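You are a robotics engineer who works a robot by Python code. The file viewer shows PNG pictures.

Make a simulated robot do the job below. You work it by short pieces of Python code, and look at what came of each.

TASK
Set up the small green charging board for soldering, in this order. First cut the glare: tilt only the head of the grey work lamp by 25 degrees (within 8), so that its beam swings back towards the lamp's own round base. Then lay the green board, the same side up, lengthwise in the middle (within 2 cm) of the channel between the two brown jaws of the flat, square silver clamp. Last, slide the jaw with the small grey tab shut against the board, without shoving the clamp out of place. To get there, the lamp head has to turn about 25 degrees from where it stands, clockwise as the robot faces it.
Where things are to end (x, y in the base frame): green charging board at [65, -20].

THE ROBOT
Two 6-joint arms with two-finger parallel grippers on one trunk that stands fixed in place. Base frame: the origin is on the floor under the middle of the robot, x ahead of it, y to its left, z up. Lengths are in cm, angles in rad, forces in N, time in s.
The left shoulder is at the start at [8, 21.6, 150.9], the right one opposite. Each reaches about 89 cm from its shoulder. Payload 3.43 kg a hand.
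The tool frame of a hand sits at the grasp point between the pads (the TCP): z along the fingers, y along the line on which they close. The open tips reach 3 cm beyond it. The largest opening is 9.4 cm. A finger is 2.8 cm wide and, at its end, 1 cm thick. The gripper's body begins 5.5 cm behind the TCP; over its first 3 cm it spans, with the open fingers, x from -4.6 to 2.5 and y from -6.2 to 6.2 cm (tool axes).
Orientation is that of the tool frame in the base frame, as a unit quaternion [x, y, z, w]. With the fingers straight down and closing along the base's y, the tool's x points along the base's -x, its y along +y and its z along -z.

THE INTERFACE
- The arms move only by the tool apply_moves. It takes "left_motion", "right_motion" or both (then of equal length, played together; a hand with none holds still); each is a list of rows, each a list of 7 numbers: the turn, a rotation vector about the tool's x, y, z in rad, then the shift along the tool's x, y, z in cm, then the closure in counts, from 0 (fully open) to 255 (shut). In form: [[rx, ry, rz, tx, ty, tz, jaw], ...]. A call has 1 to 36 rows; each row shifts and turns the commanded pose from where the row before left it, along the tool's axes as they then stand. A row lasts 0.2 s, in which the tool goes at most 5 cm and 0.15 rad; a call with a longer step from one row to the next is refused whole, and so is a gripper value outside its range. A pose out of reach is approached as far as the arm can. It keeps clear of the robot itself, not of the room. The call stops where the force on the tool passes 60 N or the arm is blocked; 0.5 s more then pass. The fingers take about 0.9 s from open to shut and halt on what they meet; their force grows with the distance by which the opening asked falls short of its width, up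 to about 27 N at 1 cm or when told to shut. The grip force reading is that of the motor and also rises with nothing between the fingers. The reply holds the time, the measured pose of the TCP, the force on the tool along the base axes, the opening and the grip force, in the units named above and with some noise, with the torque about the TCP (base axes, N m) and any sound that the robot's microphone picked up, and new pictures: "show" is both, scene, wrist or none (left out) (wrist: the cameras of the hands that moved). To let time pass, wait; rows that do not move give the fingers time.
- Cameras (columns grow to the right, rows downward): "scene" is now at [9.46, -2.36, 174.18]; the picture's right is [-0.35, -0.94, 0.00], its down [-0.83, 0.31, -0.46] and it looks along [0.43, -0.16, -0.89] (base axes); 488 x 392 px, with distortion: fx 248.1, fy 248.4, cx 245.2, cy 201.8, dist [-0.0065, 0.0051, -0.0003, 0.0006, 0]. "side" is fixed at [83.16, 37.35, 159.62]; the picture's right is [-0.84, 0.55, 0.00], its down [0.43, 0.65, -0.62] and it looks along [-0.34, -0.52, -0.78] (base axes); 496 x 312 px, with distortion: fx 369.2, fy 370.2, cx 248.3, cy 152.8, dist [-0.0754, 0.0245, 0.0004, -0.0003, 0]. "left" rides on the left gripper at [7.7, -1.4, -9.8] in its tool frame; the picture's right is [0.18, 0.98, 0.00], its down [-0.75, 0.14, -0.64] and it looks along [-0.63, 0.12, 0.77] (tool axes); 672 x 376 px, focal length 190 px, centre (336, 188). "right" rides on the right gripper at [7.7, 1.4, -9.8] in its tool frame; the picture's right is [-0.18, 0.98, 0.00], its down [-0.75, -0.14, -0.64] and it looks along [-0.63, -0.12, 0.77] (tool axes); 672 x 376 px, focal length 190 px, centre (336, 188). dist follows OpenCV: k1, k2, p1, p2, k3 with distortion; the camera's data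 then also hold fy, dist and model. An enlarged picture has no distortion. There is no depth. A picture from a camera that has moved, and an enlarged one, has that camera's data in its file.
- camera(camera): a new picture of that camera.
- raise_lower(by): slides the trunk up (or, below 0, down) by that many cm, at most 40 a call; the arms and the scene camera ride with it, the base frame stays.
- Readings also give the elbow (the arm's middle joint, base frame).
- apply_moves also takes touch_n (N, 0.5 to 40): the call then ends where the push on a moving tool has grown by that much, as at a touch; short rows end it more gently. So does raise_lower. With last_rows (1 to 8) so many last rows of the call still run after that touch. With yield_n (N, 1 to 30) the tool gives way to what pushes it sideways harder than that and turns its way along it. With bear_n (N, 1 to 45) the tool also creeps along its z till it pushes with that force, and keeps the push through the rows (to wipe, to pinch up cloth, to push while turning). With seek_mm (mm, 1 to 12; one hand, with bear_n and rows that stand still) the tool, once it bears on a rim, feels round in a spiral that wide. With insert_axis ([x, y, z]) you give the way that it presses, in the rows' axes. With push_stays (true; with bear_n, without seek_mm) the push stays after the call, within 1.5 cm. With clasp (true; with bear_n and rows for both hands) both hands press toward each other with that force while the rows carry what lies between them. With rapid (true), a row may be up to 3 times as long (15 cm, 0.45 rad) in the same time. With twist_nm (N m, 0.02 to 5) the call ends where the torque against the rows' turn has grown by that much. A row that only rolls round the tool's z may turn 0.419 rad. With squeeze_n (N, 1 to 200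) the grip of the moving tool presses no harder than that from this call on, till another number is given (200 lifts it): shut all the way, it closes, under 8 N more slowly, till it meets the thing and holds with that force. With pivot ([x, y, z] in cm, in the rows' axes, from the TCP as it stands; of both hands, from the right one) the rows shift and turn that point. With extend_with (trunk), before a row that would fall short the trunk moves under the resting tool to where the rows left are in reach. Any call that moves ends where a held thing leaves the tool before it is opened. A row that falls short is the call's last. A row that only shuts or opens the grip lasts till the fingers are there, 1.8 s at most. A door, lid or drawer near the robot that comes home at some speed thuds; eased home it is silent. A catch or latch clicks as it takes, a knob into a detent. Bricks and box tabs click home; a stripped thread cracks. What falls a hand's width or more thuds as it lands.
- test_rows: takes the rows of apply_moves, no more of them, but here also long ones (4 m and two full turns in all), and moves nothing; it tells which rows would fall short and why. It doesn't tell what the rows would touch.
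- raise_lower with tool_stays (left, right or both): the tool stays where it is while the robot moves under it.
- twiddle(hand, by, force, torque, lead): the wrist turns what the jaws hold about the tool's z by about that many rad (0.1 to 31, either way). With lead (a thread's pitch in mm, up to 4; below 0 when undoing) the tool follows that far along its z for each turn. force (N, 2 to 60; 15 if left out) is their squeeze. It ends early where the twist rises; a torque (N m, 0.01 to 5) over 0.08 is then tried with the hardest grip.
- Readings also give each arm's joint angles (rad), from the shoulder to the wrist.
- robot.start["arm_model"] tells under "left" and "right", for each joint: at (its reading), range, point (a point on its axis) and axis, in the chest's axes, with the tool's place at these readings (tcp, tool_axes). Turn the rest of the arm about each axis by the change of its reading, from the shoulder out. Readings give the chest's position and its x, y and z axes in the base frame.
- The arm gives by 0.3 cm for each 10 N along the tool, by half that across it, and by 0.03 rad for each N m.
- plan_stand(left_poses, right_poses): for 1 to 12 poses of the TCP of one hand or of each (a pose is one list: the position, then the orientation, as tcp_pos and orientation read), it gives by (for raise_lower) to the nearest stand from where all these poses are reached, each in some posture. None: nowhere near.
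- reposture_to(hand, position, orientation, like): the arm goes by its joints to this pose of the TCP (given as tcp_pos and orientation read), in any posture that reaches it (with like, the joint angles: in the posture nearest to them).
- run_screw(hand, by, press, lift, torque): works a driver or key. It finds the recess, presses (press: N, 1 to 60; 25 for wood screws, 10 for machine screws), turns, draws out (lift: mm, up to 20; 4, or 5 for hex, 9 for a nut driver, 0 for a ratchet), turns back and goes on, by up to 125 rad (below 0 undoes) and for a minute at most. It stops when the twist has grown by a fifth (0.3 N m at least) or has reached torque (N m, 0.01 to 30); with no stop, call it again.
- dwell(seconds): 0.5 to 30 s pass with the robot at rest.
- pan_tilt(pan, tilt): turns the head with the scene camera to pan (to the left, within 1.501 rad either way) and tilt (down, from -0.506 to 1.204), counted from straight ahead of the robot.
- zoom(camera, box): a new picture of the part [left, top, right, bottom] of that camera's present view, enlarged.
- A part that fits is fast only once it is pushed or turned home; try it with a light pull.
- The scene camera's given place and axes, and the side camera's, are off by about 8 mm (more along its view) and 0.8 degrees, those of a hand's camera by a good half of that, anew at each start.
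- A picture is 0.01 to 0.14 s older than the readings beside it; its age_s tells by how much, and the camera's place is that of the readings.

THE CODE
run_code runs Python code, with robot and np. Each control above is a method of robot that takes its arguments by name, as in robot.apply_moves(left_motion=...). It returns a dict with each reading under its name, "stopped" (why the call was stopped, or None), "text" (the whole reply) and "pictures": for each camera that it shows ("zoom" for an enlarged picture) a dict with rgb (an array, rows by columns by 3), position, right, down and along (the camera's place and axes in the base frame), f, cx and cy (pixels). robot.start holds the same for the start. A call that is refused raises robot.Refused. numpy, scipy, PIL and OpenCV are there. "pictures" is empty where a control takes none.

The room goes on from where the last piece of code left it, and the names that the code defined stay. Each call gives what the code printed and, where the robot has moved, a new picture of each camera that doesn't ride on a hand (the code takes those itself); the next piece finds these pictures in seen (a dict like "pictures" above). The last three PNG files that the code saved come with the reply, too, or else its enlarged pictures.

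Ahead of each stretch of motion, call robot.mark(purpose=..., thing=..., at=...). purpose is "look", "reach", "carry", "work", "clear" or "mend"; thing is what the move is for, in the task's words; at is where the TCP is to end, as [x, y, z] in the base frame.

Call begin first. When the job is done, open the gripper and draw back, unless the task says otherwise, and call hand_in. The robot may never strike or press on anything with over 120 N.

Request:
begin()

```text
The code runs in /workdir/runs/start0.
t: 0.0
left_tcp_pos: [62.13, 17.34, 107.2]
left_orientation: [0.0, 1.0, -0.001, -0.001]
left_contact_force: [0.1, -0.2, -0.9]
left_moment: [0.02, 0.02, -0.01]
left_opening: 9.4
left_grasp_force: 0.0
left_joint angles: [-0.079, 0.572, 0.0, 1.283, 0.0, -1.854, 0.079]
left_elbow: [30.87, 19.94, 122.34]
right_tcp_pos: [51.73, -35.3, 107.1]
right_orientation: [0.0, 1.0, 0.0, 0.0]
right_contact_force: [0.8, 0.3, 0.1]
right_moment: [-0.01, -0.01, 0.02]
right_opening: 9.4
right_grasp_force: 0.1
right_joint angles: [0.304, 0.337, 0.0, 1.663, 0.0, -2.0, -0.304]
right_elbow: [22.89, -26.09, 117.97]
trunk travel left (down, up): [-84.0, 0.0]
chest position: [0.08, 0.01, 150.86]
chest axes: [[1.0, 0.0, -0.0003], [0.0, 1.0, 0.0], [0.0003, 0.0, 1.0]]
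head pan, tilt: [-0.353, 1.093]
at 0 s; pictures: scene, side
```

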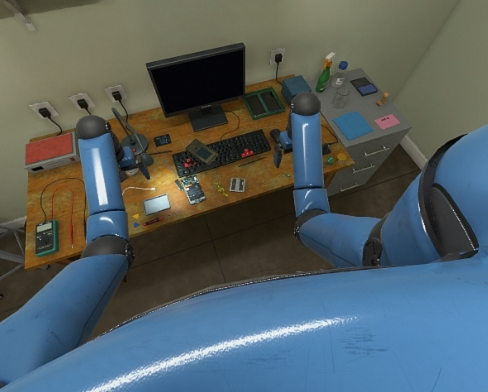

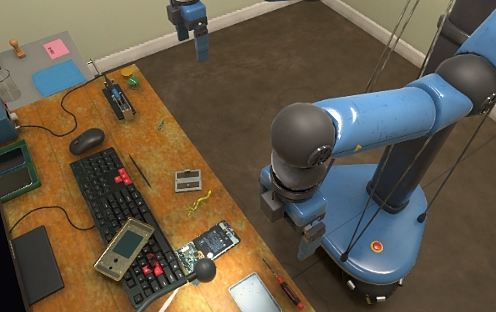

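```python
from PIL import Image
import cv2, json
print(robot.start.keys())
print(robot.start['arm_model'])
def save(p,name,scale=1):
    im=Image.fromarray(p['rgb'])
    if scale!=1: im=im.resize((int(im.width*scale),int(im.height*scale)),Image.LANCZOS)
    im.save(name)
def Z(cam,box,name):
    r=robot.zoom(camera=cam,box=box)
    p=r['pictures']['zoom']
    save(p,name)
    return p
z1=Z('scene',[80,90,200,210],'z1.png')
z2=Z('scene',[180,130,300,230],'z2.png')
z3=Z('side',[130,140,250,230],'z3.png')
print({k:v for k,v in z1.items() if k!='rgb'}, z1['rgb'].shape)
```

```text
dict_keys(['stopped', 'text', 't', 'left_tcp_pos', 'left_orientation', 'left_contact_force', 'left_moment', 'left_opening', 'left_grasp_force', 'left_joint angles', 'left_elbow', 'right_tcp_pos', 'right_orientation', 'right_contact_force', 'right_moment', 'right_opening', 'right_grasp_force', 'right_joint angles', 'right_elbow', 'trunk travel left (down, up)', 'chest position', 'chest axes', 'head pan, tilt', 'pictures', 'arm_model'])
{'left': {'at': [-0.07854, 0.57212, 0.0, 1.28212, 0.00017, -1.85424, 0.07924], 'range': [[-1.8675, 1.8675], [-1.15192, 2.16421], [0.0, 0.0], [0.03491, 2.56563], [-2.86234, 2.86234], [-2.00713, 2.00713], [-3.00197, 3.00197]], 'point': [[7.96, 21.57, 10.21], [7.96, 21.57, 0.02], [13.83, 21.11, -9.12], [30.63, 19.78, -28.44], [41.39, 18.94, -29.15], [62.06, 17.31, -23.1], [62.06, 17.31, -30.1]], 'axis': [[-0.0003, 0.0, 1.0], [-0.0785, -0.9969, 0.0], [0.0, 0.0, 0.0], [-0.0785, -0.9969, 0.0], [-0.9571, 0.0753, -0.2799], [-0.0785, -0.9969, 0.0001], [-0.0004, 0.0002, 1.0]], 'slides': [False, False, False, False, False, False, False], 'tcp': [62.07, 17.31, -43.6], 'tool_axes': [[-1.0, -0.0006, -0.0004], [-0.0006, 1.0, -0.0002], [0.0004, -0.0002, -1.0]]}, 'right': {'at': [0.30421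, 0.33702, 0.0, 1.6626, 0.0, -1.99962, -0.30421], 'range': [[-1.8675, 1.8675], [-1.15192, 2.16421], [0.0, 0.0], [0.03491, 2.56563], [-2.86234, 2.86234], [-2.00713, 2.00713], [-3.00197, 3.00197]], 'point': [[7.96, -21.56, 10.21], [7.96, -21.56, 0.02], [11.39, -22.63, -10.24], [22.74, -26.2, -32.95], [33.02, -29.42, -32.09], [51.76, -35.31, -23.1], [51.76, -35.31, -30.1]], 'axis': [[0.0003, 0.0, -1.0], [-0.2995, -0.9541, 0.0], [0.0, 0.0, 0.0], [-0.2995, -0.9541, 0.0], [0.8676, -0.2724, 0.4161], [-0.2996, -0.9541, 0.0], [0.0003, -0.0001, -1.0]], 'slides': [False, False, False, False, False, False, False], 'tcp': [51.76, -35.31, -43.6], 'tool_axes': [[-1.0, 0.0, -0.0003], [0.0, 1.0, -0.0001], [0.0003, -0.0001, -1.0]]}}
{'position': array([  9.46,  -2.36, 174.18]), 'right': array([-3.451e-01, -9.386e-01,  1.000e-04]), 'down': array([-0.8338,  0.3065, -0.4592]), 'along': array([ 0.431 , -0.1585, -0.8883]), 'f': 808.5, 'cx': 587.7, 'cy': 364.6, 'age_s': 0.05} (392, 488, 3)
at 0 s; pictures: z1.png, z2.png, z3.png
```

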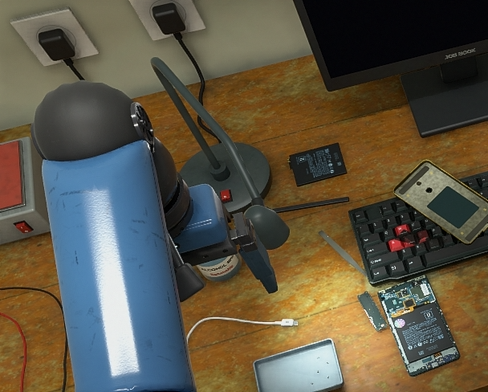

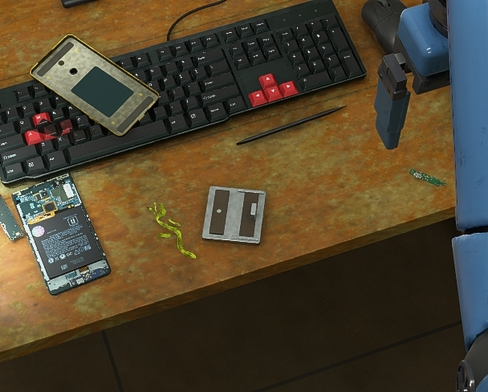

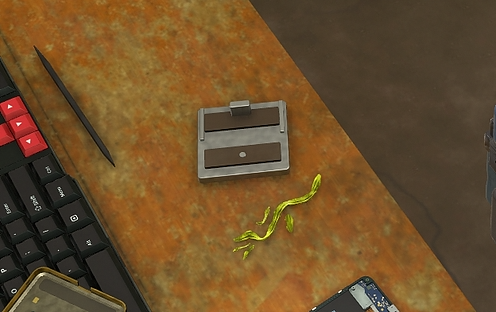

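```python
pl=robot.camera(camera='left')['pictures']['left']; save(pl,'l.png',1.6)
pr=robot.camera(camera='right')['pictures']['right']; save(pr,'r.png',1.6)
z4=Z('side',[140,220,290,312],'z4.png')
```

```text
at 0 s; pictures: l.png, r.png, z4.png
```

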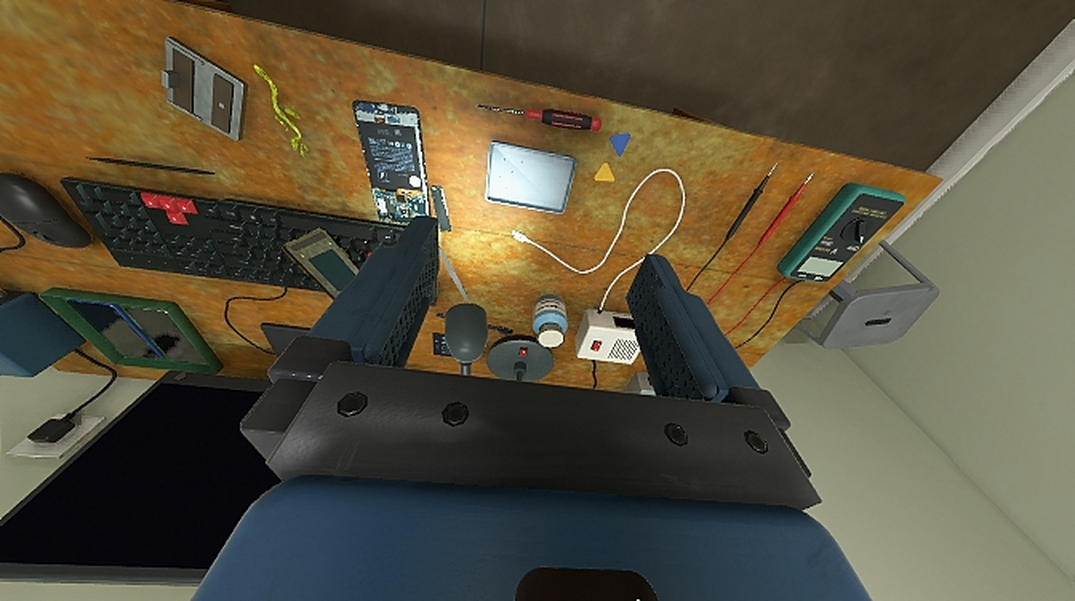

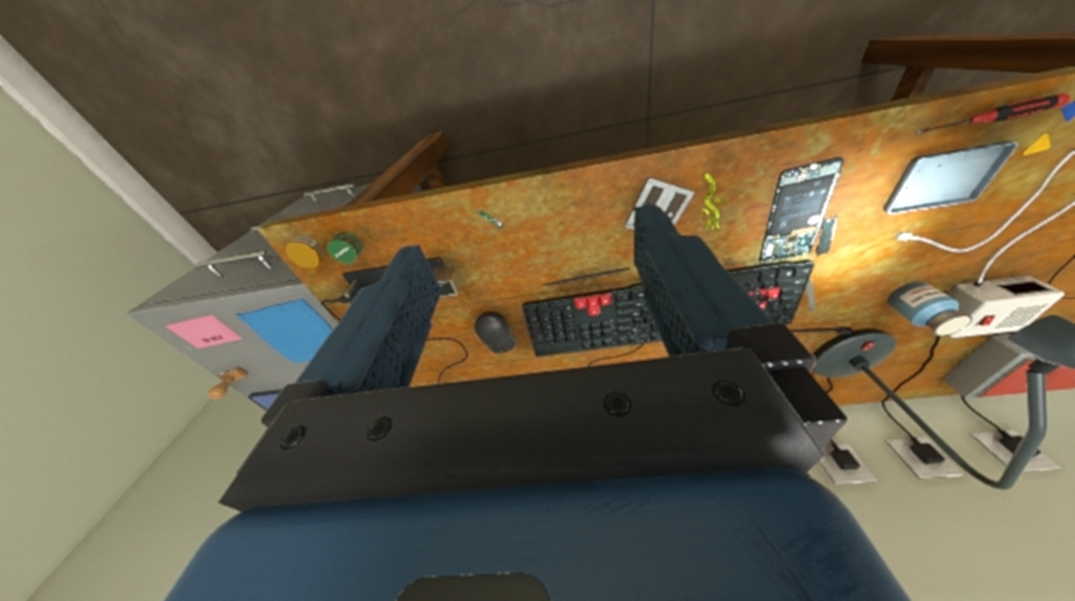

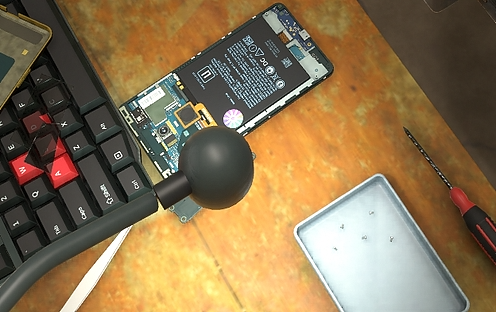

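```python
zl=Z('left',[255,175,335,245],'z1.png')
zr=Z('right',[552,180,672,320],'z2.png')
zs=Z('scene',[105,98,175,178],'z3.png')
for p,n in ((zl,'z1.png'),(zr,'z2.png'),(zs,'z3.png')):
    save(p,n,2)
    print({k:v for k,v in p.items() if k!='rgb'}, p['rgb'].shape)
```

```text
{'position': array([ 54.45,  15.94, 117.08]), 'right': array([-1.830e-01,  9.831e-01,  1.000e-04]), 'down': array([0.7529, 0.1401, 0.6429]), 'along': array([ 0.6321,  0.1178, -0.7659]), 'f': 1020.8, 'cx': 556.2, 'cy': 69.8, 'age_s': 0.036} (376, 672, 3)
{'position': array([ 44.23, -34.02, 116.95]), 'right': array([ 0.1835,  0.983 , -0.0015]), 'down': array([ 0.7534, -0.1396,  0.6425]), 'along': array([ 0.6315, -0.1191, -0.7662]), 'f': 510.4, 'cx': -230.4, 'cy': 21.5, 'age_s': 0.016} (376, 672, 3)
{'position': array([  9.46,  -2.36, 174.18]), 'right': array([-3.451e-01, -9.386e-01,  1.000e-04]), 'down': array([-0.8338,  0.3065, -0.4592]), 'along': array([ 0.431 , -0.1585, -0.8883]), 'f': 1213.2, 'cx': 759.4, 'cy': 507.8, 'age_s': 0.05} (392, 488, 3)
at 0 s; pictures: z1.png, z2.png, z3.png
```

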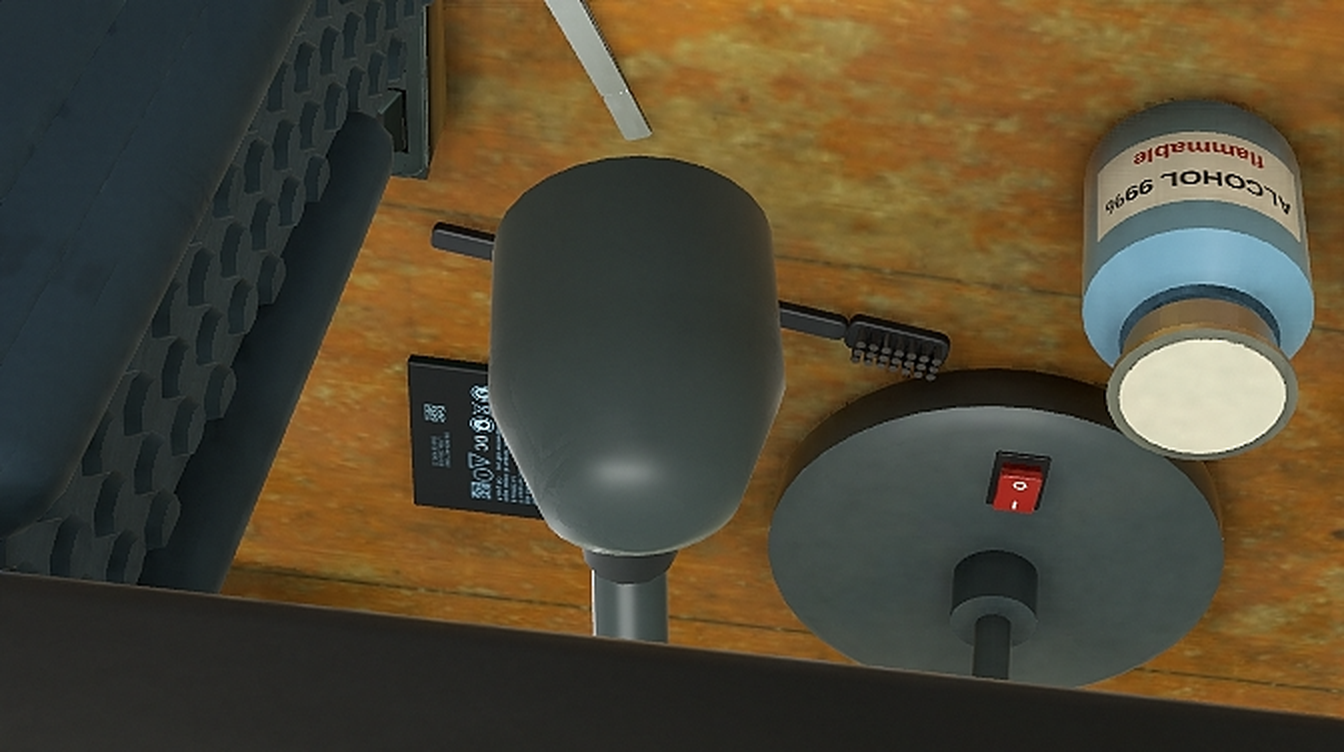

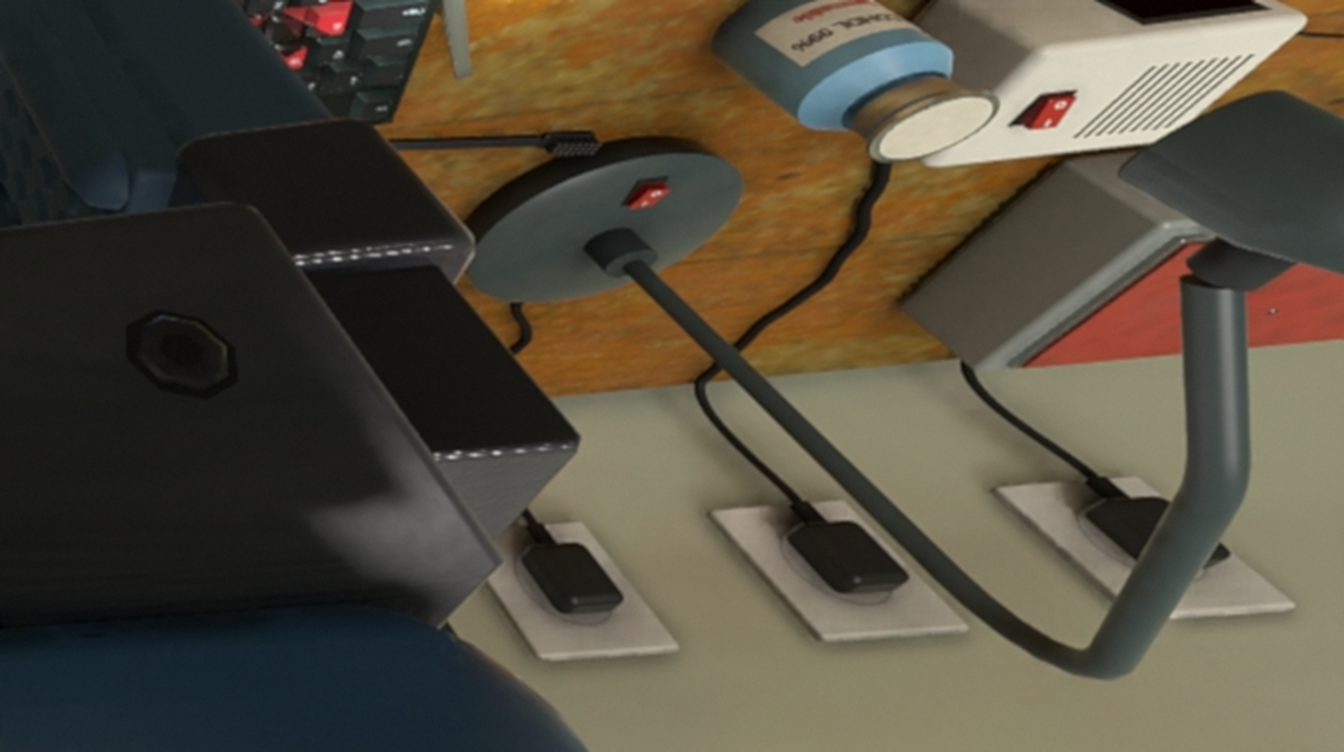

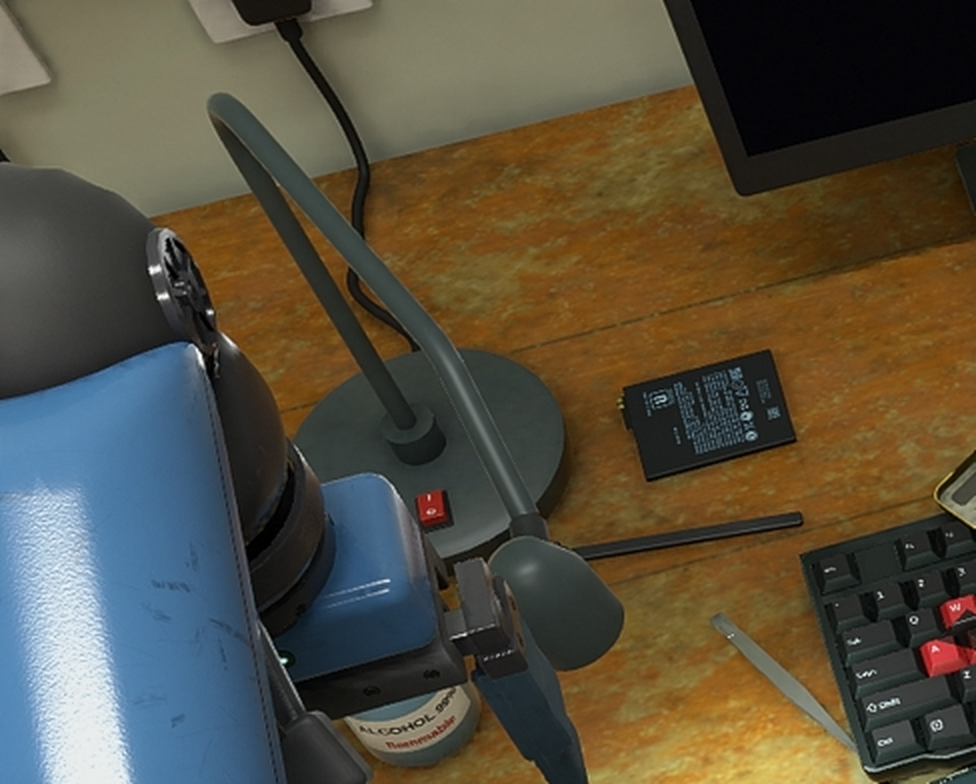

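```python
from scipy.spatial.transform import Rotation as Rot
np.set_printoptions(precision=3,suppress=True)
def ray(p,u,v,s=1):
    u=(u+.5)/s-.5; v=(v+.5)/s-.5
    d=np.array(p['along'])+np.array(p['right'])*(u-p['cx'])/p['f']+np.array(p['down'])*(v-p['cy'])/p.get('fy',p['f'])
    return np.array(p['position'],float),d/np.linalg.norm(d)
def tri(*rays):
    A=np.zeros((3,3));b=np.zeros(3)
    for o,d in rays:
        M=np.eye(3)-np.outer(d,d);A+=M;b+=M@o
    x=np.linalg.solve(A,b)
    return x,[round(float(np.linalg.norm(np.cross(x-o,d))),2) for o,d in rays]
def onz(r,z):
    o,d=r; return o+d*(z-o[2])/d[2]
def proj(p,X,s=1):
    X=np.atleast_2d(X)-np.array(p['position'])
    z=X@p['along']; u=X@p['right']/z*p['f']+p['cx']; v=X@p['down']/z*p.get('fy',p['f'])+p['cy']
    return np.stack([(u+.5)*s-.5,(v+.5)*s-.5],-1)
print('switch',tri(ray(zl,1018,487,2),ray(zr,648,193,2),ray(zs,432,507,2)))
print('stem',tri(ray(zl,993,620,2),ray(zr,632,263,2),ray(zs,407,420,2)))
print('neck end',tri(ray(zl,630,570,2),ray(zr,1213,280,2),ray(zs,526,520,2),ray(z4,158,196)))
print('bend1',tri(ray(zr,1215,490,2),ray(zs,440,345,2)))
print('bend2',tri(ray(zr,1105,665,2),ray(zs,220,105,2)))
zd=Z('side',[150,245,230,312],'z1.png'); save(zd,'z1.png',2)
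zr2=Z('right',[612,185,672,255],'z2.png'); save(zr2,'z2.png',2)
zs2=Z('scene',[130,140,160,170],'z3.png'); save(zs2,'z3.png',2)
```

```text
switch (array([101.88 ,  21.967,  76.655]), [0.14, 0.85, 0.9])
stem (array([106.458,  21.948,  78.227]), [0.17, 0.8, 0.88])
neck end (array([80.126, 13.173, 97.57 ]), [0.16, 0.65, 0.71, 0.38])
bend1 (array([ 87.519,  14.577, 100.659]), [0.48, 0.48])
bend2 (array([102.989,  21.11 , 101.337]), [0.68, 0.68])
at 0 s; pictures: z1.png, z2.png, z3.png
```

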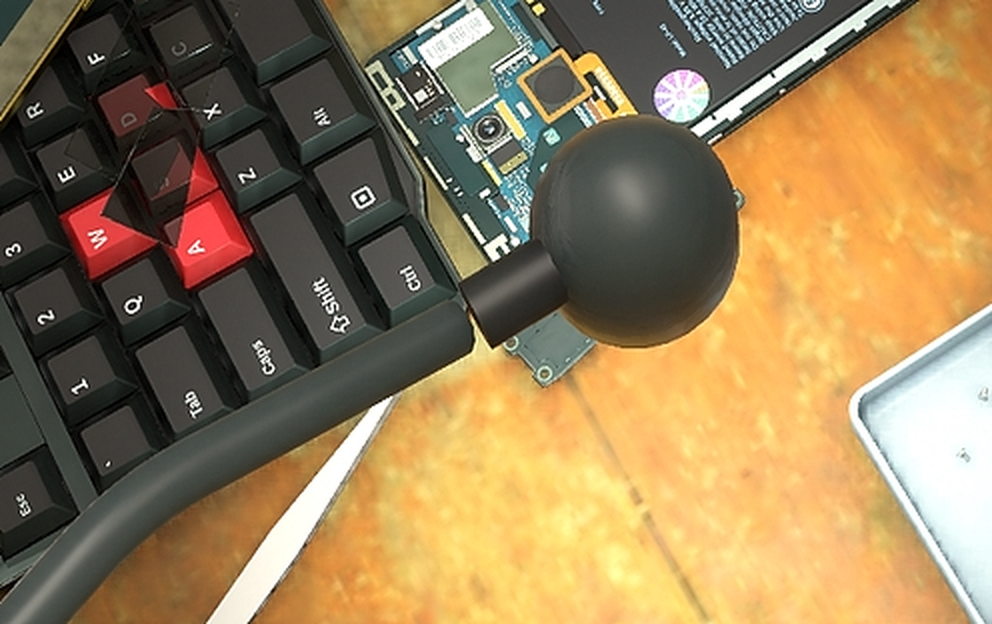

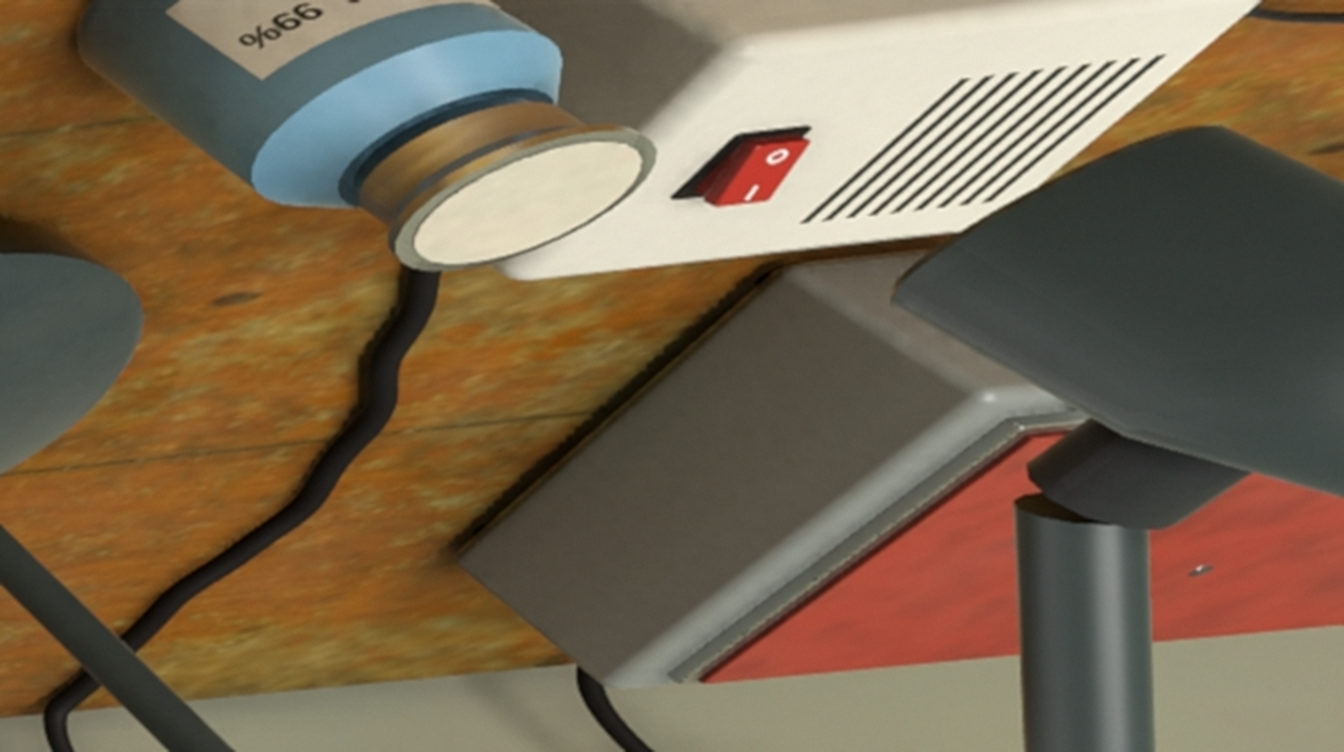

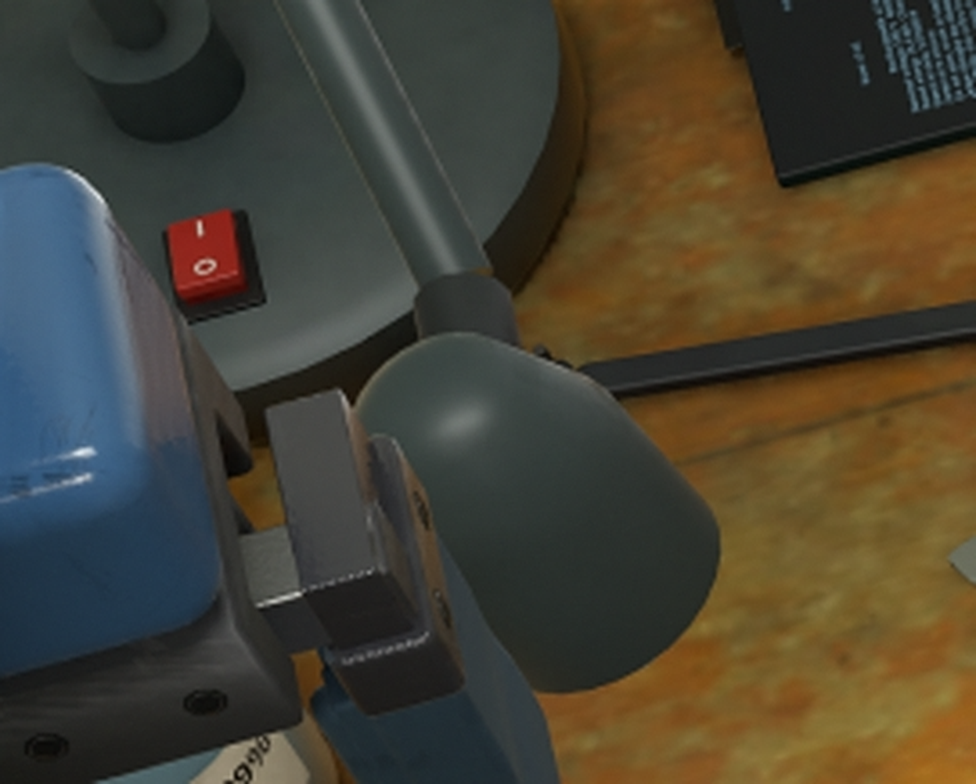

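```python
def zoomp(cam,box):
    return robot.zoom(camera=cam,box=[int(b) for b in box])['pictures']['zoom']
def ortho(p,x0,x1,y0,y1,z,res=0.1):
    # image: rows -> -x, cols -> -y
    xs=np.arange(x1,x0,-res); ys=np.arange(y1,y0,-res)
    X,Y=np.meshgrid(xs,ys,indexing='ij')
    P=np.stack([X.ravel(),Y.ravel(),np.full(X.size,z)],-1)
    uv=proj(p,P).astype(np.float32).reshape(X.shape+(2,))
    im=cv2.remap(p['rgb'],uv[...,0],uv[...,1],cv2.INTER_CUBIC)
    h,w=p['rgb'].shape[:2]
    m=(uv[...,0]>=1)&(uv[...,0]<w-2)&(uv[...,1]>=1)&(uv[...,1]<h-2)
    return im,m
tiles={'scene':[],'side':[],'left':[],'right':[]}
for u in range(100,340,60):
    for v in (110,155,190):
        tiles['scene'].append(zoomp('scene',[u,v,u+75,v+60]))
for u in range(60,300,80):
    for v in range(60,260,48):
        tiles['side'].append(zoomp('side',[u,v,u+95,v+60]))
for u in range(0,420,100):
    for v in range(0,200,55):
        tiles['left'].append(zoomp('left',[u,v,u+120,v+67]))
for u in range(240,560,100):
    for v in range(50,200,55):
        tiles['right'].append(zoomp('right',[u,v,u+120,v+67]))
def mosaic(ts,x0,x1,y0,y1,z,res=0.1):
    out=None
    for p in ts:
        im,m=ortho(p,x0,x1,y0,y1,z,res)
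        if out is None: out=np.zeros_like(im);M=np.zeros_like(m)
        out[m]=im[m];M|=m
    return out,M
mos={c:mosaic(tiles[c],52,92,-58,32,74.5) for c in tiles}
Image.fromarray(np.vstack([mos['scene'][0],mos['side'][0]])).save('m1.png')
Image.fromarray(np.vstack([mos['left'][0],mos['right'][0]])).save('m2.png')
```

```text
at 0 s; pictures: m1.png, m2.png
```

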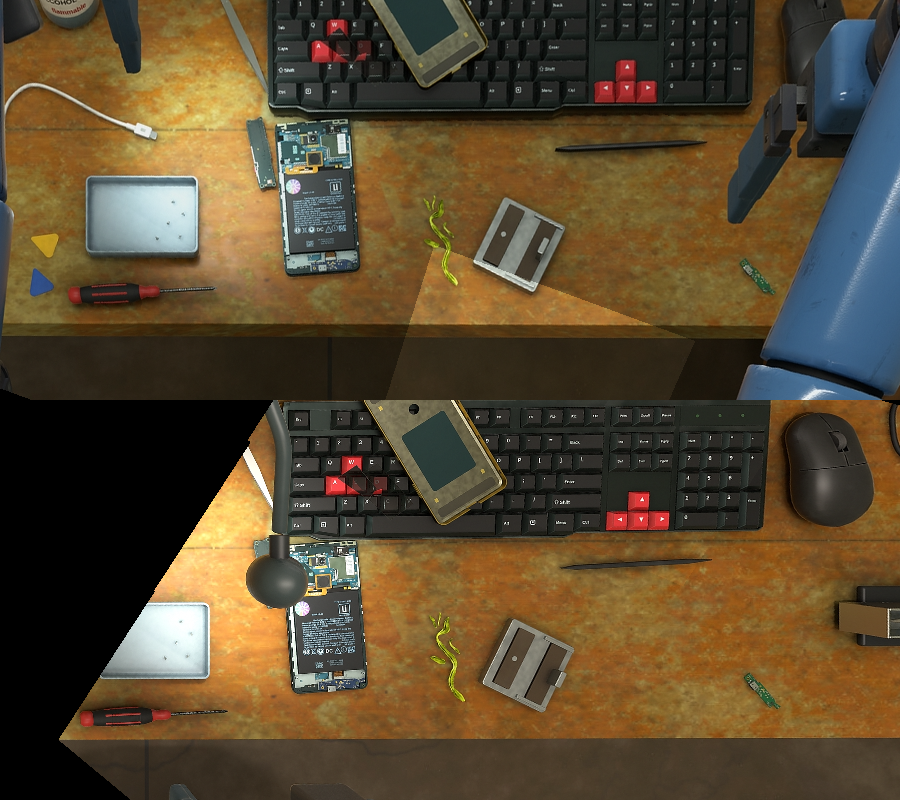

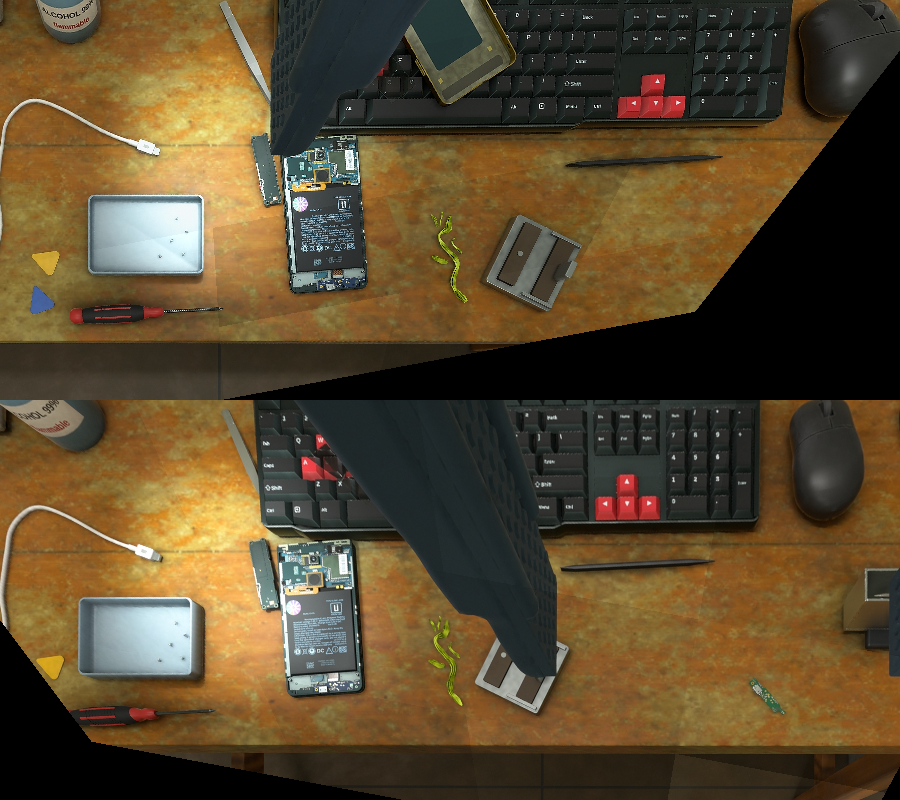

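```python
from scipy.optimize import least_squares
def hp(im):
    g=cv2.cvtColor(im,cv2.COLOR_RGB2GRAY).astype(np.float32)
    g=np.log(g+10)
    return cv2.GaussianBlur(g,(0,0),1.2)-cv2.GaussianBlur(g,(0,0),7)
def matchmos(A,MA,B,MB,x1,y1,res,step=20,hw=18,sr=32,thr=0.7,ok=None):
    a=hp(A);b=hp(B);out=[]
    hsv=cv2.cvtColor(A,cv2.COLOR_RGB2HSV); wood=(hsv[...,1]>70)&(hsv[...,0]>5)&(hsv[...,0]<30)&(hsv[...,2]>80)&MA
    for i in range(hw,A.shape[0]-hw,step):
        for j in range(hw,A.shape[1]-hw,step):
            if wood[i-hw:i+hw+1,j-hw:j+hw+1].mean()<0.97: continue
            i0=max(0,i-hw-sr);j0=max(0,j-hw-sr)
            W=b[i0:i+hw+sr+1,j0:j+hw+sr+1]
            c=cv2.matchTemplate(W,a[i-hw:i+hw+1,j-hw:j+hw+1],cv2.TM_CCOEFF_NORMED)
            k,l=np.unravel_index(c.argmax(),c.shape)
            if c[k,l]<thr or k in(0,c.shape[0]-1) or l in (0,c.shape[1]-1): continue
            dk=.5*(c[k-1,l]-c[k+1,l])/(c[k-1,l]-2*c[k,l]+c[k+1,l]); dl=.5*(c[k,l-1]-c[k,l+1])/(c[k,l-1]-2*c[k,l]+c[k,l+1])
            ii=i0+k+hw;jj=j0+l+hw
            if not MB[ii-hw:ii+hw+1,jj-hw:jj+hw+1].all(): continue
            out.append((x1-i*res,y1-j*res,x1-(ii+dk)*res,y1-(jj+dl)*res,c[k,l]))
    return np.array(out)
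cams=list(tiles)
MM={}
for i,a in enumerate(cams):
    for b in cams[i+1:]:
        m=matchmos(*mos[a],*mos[b],92,32,0.1)
        MM[a,b]=m; print(a,b,len(m), np.median(m[:,2:4]-m[:,:2],0))
def camR(p): 
    M=np.stack([p['right'],p['down'],p['along']],1); U,_,V=np.linalg.svd(M); return U@V
nom={c:(np.array(tiles[c][0]['position']),camR(tiles[c][0])) for c in cams}
for c in ('left','right'): print(np.std([t['position'] for t in tiles[c]],0), np.mean([t['position'] for t in tiles[c]],0))
```

```text
scene side 104 [-1.536 -0.466]
scene left 133 [-1.56  -0.593]
scene right 135 [-2.092 -0.657]
side left 100 [ 0.036 -0.29 ]
side right 134 [-0.504 -0.41 ]
left right 140 [-0.498 -0.101]
[0. 0. 0.] [ 54.45  15.94 117.08]
[0. 0. 0.] [ 44.23 -34.02 116.95]
at 0 s; pictures: none, as the robot has not moved
```

```python
sig={'scene':(0.6,np.radians(0.6)),'side':(0.6,np.radians(0.6)),'left':(0.3,np.radians(0.35)),'right':(0.3,np.radians(0.35))}
def corr(c,x):
    o,R=nom[c]; return o+R@x[:3], R@Rot.from_rotvec(x[3:6]).as_matrix()
def dirs(c,xy,z=74.5):
    o,R=nom[c]; P=np.c_[xy,np.full(len(xy),z)]-o; return P@R
def res(x):
    r=[];zt=x[24]
    C={c:corr(c,x[6*i:6*i+6]) for i,c in enumerate(cams)}
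    for (a,b),m in MM.items():
        pts=[]
        for c,xy in ((a,m[:,:2]),(b,m[:,2:4])):
            o,R=C[c];d=dirs(c,xy)@R.T;pts.append((o+d*((zt-o[2])/d[:,2])[:,None])[:,:2])
        r.append(((pts[0]-pts[1])/0.06).ravel())
    for i,c in enumerate(cams):
        r.append(x[6*i:6*i+3]/sig[c][0]); r.append(x[6*i+3:6*i+6]/sig[c][1])
    return np.concatenate(r)
x0=np.zeros(25);x0[24]=74.5
s=least_squares(res,x0,loss='soft_l1',f_scale=2.0)
print(s.x[24]); 
for i,c in enumerate(cams): print(c,s.x[6*i:6*i+3],np.degrees(s.x[6*i+3:6*i+6]))
rr=res(s.x)[:-24]*0.06; print(np.median(abs(rr)),np.percentile(abs(rr),[90,99]))
print('sd z',np.sqrt(np.linalg.inv(s.jac.T@s.jac)[24,24]))
CAL={c:s.x[6*i:6*i+6].copy() for i,c in enumerate(cams)}
ZT=s.x[24]
def fix(p,c):
    q=dict(p);R=camR(p);x=CAL[c]
    q['position']=np.array(p['position'])+R@x[:3];R=R@Rot.from_rotvec(x[3:]).as_matrix()
    q['right'],q['down'],q['along']=R.T
    return q
L,R_,S,D=fix(zl,'left'),fix(zr,'right'),fix(zs,'scene'),fix(zd,'side')
R2=fix(zr2,'right');S2=fix(zs2,'scene')
print('switch',tri(ray(L,1018,487,2),ray(R_,648,193,2),ray(S,432,507,2)))
print('stem',tri(ray(L,993,620,2),ray(R_,632,263,2),ray(S,407,420,2)))
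print('neck end',tri(ray(L,630,570,2),ray(R2,1085,508,2),ray(S2,458,285,2),ray(D,470,320,2)))
print('bend1',tri(ray(R_,1215,490,2),ray(S,440,345,2),ray(D,135,495,2)))
print('bend2',tri(ray(R_,1105,665,2),ray(S,220,105,2)))
```

```text
102.22151453866786
scene [-19.667  -3.464  42.51 ] [-0.412  0.126 -0.078]
side [ 7.868 -0.755 35.034] [0.151 0.267 0.233]
left [-0.91  -0.432 -0.523] [ 0.061 -0.01   0.191]
right [31.775  0.394  0.021] [-0.152  0.379  0.297]
0.00460041824992885 [0.018 0.099]
sd z 1.8058152145655773
switch (array([ 70.432,  16.965, 103.091]), [0.01, 0.04, 0.03])
stem (array([ 72.026,  16.947, 103.656]), [0.03, 0.02, 0.05])
neck end (array([ 63.052,  13.964, 110.253]), [0.04, 0.04, 0.01, 0.04])
bend1 (array([ 65.366,  14.294, 111.527]), [0.05, 0.02, 0.04])
bend2 (array([ 70.882,  16.628, 111.776]), [0.05, 0.05])
at 0 s; pictures: none, as the robot has not moved
```

```python
def res(x):
    r=[];zt=x[24]
    C={c:corr(c,x[6*i:6*i+6]) for i,c in enumerate(cams)}
    for (a,b),m in MM.items():
        pts=[];ds=0
        for c,xy in ((a,m[:,:2]),(b,m[:,2:4])):
            o,R=C[c];d=dirs(c,xy)@R.T;k=((zt-o[2])/d[:,2])[:,None];pts.append((o+d*k)[:,:2]);ds=ds+k/2
        r.append(((pts[0]-pts[1])/ds/0.04).ravel())
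    for i,c in enumerate(cams):
        r.append(x[6*i:6*i+3]/sig[c][0]); r.append(x[6*i+3:6*i+6]/sig[c][1])
    return np.concatenate(r)
s=least_squares(res,x0,loss='soft_l1',f_scale=2.0)
print(s.x[24]); 
for i,c in enumerate(cams): print(c,s.x[6*i:6*i+3],np.degrees(s.x[6*i+3:6*i+6]))
rr=res(s.x)[:-24]*0.04; print(np.median(abs(rr)),np.percentile(abs(rr),[90,99]))
print('sd z',np.sqrt(np.linalg.inv(s.jac.T@s.jac)[24,24]))
CAL={c:s.x[6*i:6*i+6].copy() for i,c in enumerate(cams)}
ZT=s.x[24]
L,R_,S,D=fix(zl,'left'),fix(zr,'right'),fix(zs,'scene'),fix(zd,'side')
R2=fix(zr2,'right');S2=fix(zs2,'scene')
print('switch',tri(ray(L,1018,487,2),ray(R_,648,193,2),ray(S,432,507,2)))
print('stem',tri(ray(L,993,620,2),ray(R_,632,263,2),ray(S,407,420,2)))
print('neck end',tri(ray(L,630,570,2),ray(R2,1085,508,2),ray(S2,458,285,2),ray(D,470,320,2)))
print('bend1',tri(ray(R_,1215,490,2),ray(S,440,345,2),ray(D,135,495,2)))
print('bend2',tri(ray(R_,1105,665,2),ray(S,220,105,2)))
g1=zoomp('side',[160,5,235,70]);save(g1,'z1.png',2)
g2=zoomp('side',[255,190,345,270]);save(g2,'z2.png',2)
g3=zoomp('scene',[260,130,310,172]);save(g3,'z3.png',2)
```

```text
75.48280216628746
scene [ 0.419  0.238 -0.724] [-0.467  0.251  0.077]
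side [ 0.021 -0.249 -0.313] [0.163 0.333 0.395]
left [-0.34  -0.092  0.059] [ 0.051 -0.135  0.317]
right [ 0.456 -0.016  0.125] [-0.141  0.244  0.428]
0.01034256632346528 [0.049 0.283]
sd z 0.3588723450114866
switch (array([100.127,  21.098,  77.892]), [0.02, 0.1, 0.08])
stem (array([104.541,  21.035,  79.459]), [0.07, 0.06, 0.12])
neck end (array([79.658, 12.864, 97.745]), [0.11, 0.11, 0.03, 0.14])
bend1 (array([ 86.071,  13.759, 101.275]), [0.16, 0.05, 0.14])
bend2 (array([101.37 ,  20.161, 101.959]), [0.14, 0.14])
at 0 s; pictures: z1.png, z2.png, z3.png
```

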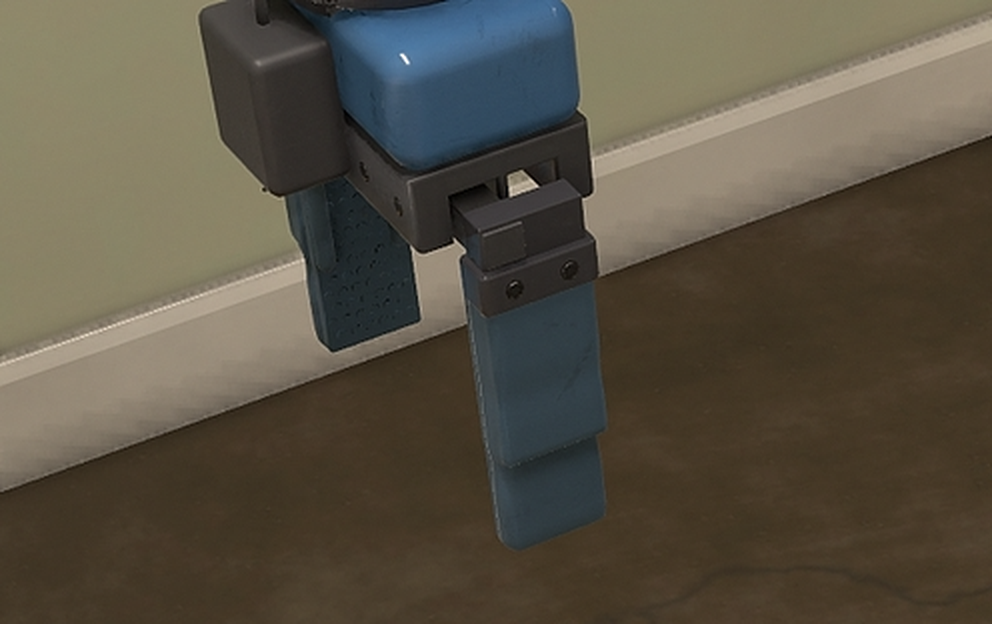

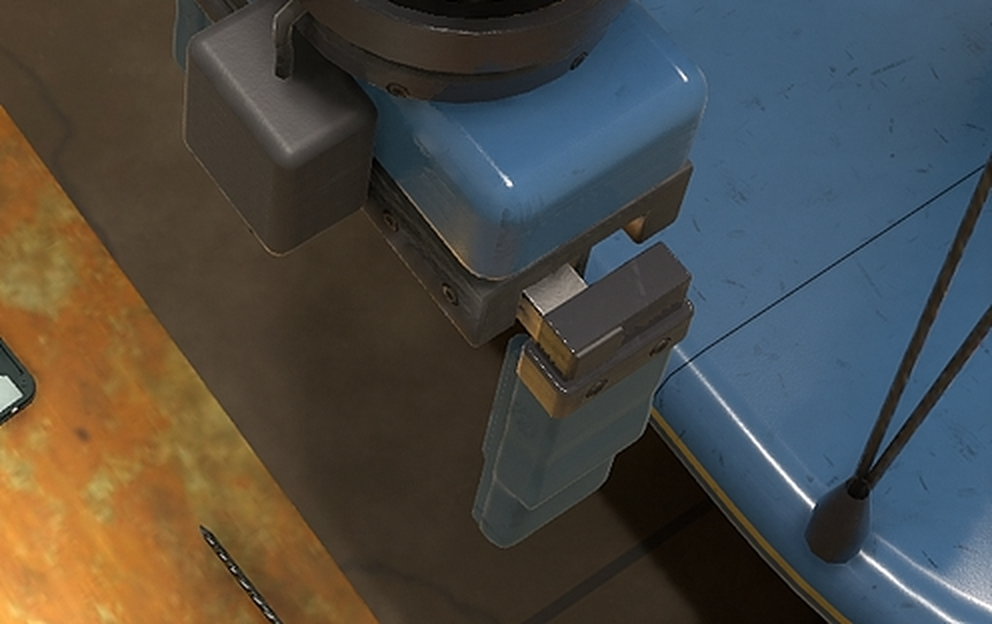

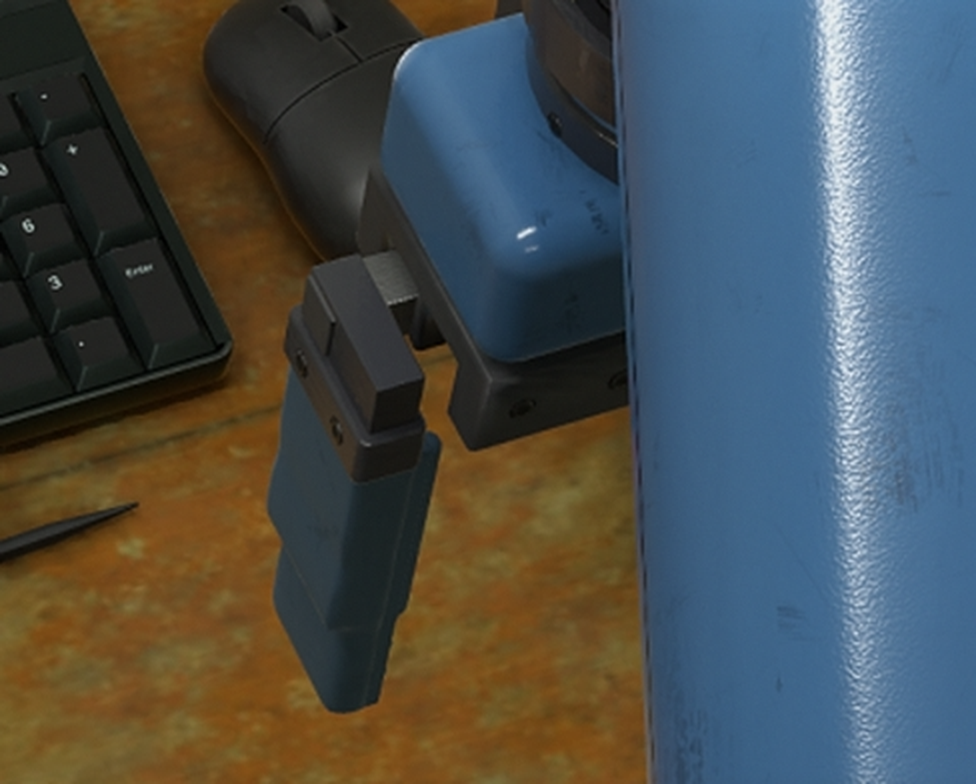

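```python
st=robot.start
def pose(r,h): return np.array(r[h+'_tcp_pos'],float),Rot.from_quat(r[h+'_orientation']).as_matrix()
def draw(p,polys,name,s=2,col=(255,0,0)):
    im=np.array(Image.fromarray(p['rgb']).resize((p['rgb'].shape[1]*s,p['rgb'].shape[0]*s),Image.LANCZOS))
    for P in polys:
        uv=proj(p,np.array(P,float),s)
        if len(uv)==1: cv2.circle(im,tuple(int(a) for a in np.round(uv[0]*16)),48,col,1,cv2.LINE_AA,4)
        else: cv2.polylines(im,[np.round(uv*16).astype(np.int32)],False,col,1,cv2.LINE_AA,4)
    if name: Image.fromarray(im).save(name)
    return im
def tips(r,h):
    o,R=pose(r,h);w=r[h+'_opening']/2;out=[]
    for sg in(1,-1):
        out.append([o+R@np.array([x,sg*y,3]) for x,y in((-1.4,w),(1.4,w),(1.4,w+1),(-1.4,w+1),(-1.4,w))])
    return out
a=draw(fix(g1,'side'),tips(st,'right'),None);b=draw(fix(g2,'side'),tips(st,'left'),None)
Image.fromarray(np.vstack([a,b])).save('z1.png')
draw(fix(g3,'scene'),tips(st,'right'),'z2.png')
fl=zoomp('left',[190,110,510,290]);fr=zoomp('right',[162,110,482,290])
a=draw(fix(fl,'left'),tips(st,'left'),None);b=draw(fix(fr,'right'),tips(st,'right'),None)
Image.fromarray(np.vstack([a,b])).save('z3.png')
```

```text
at 0 s; pictures: z1.png, z2.png, z3.png
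```

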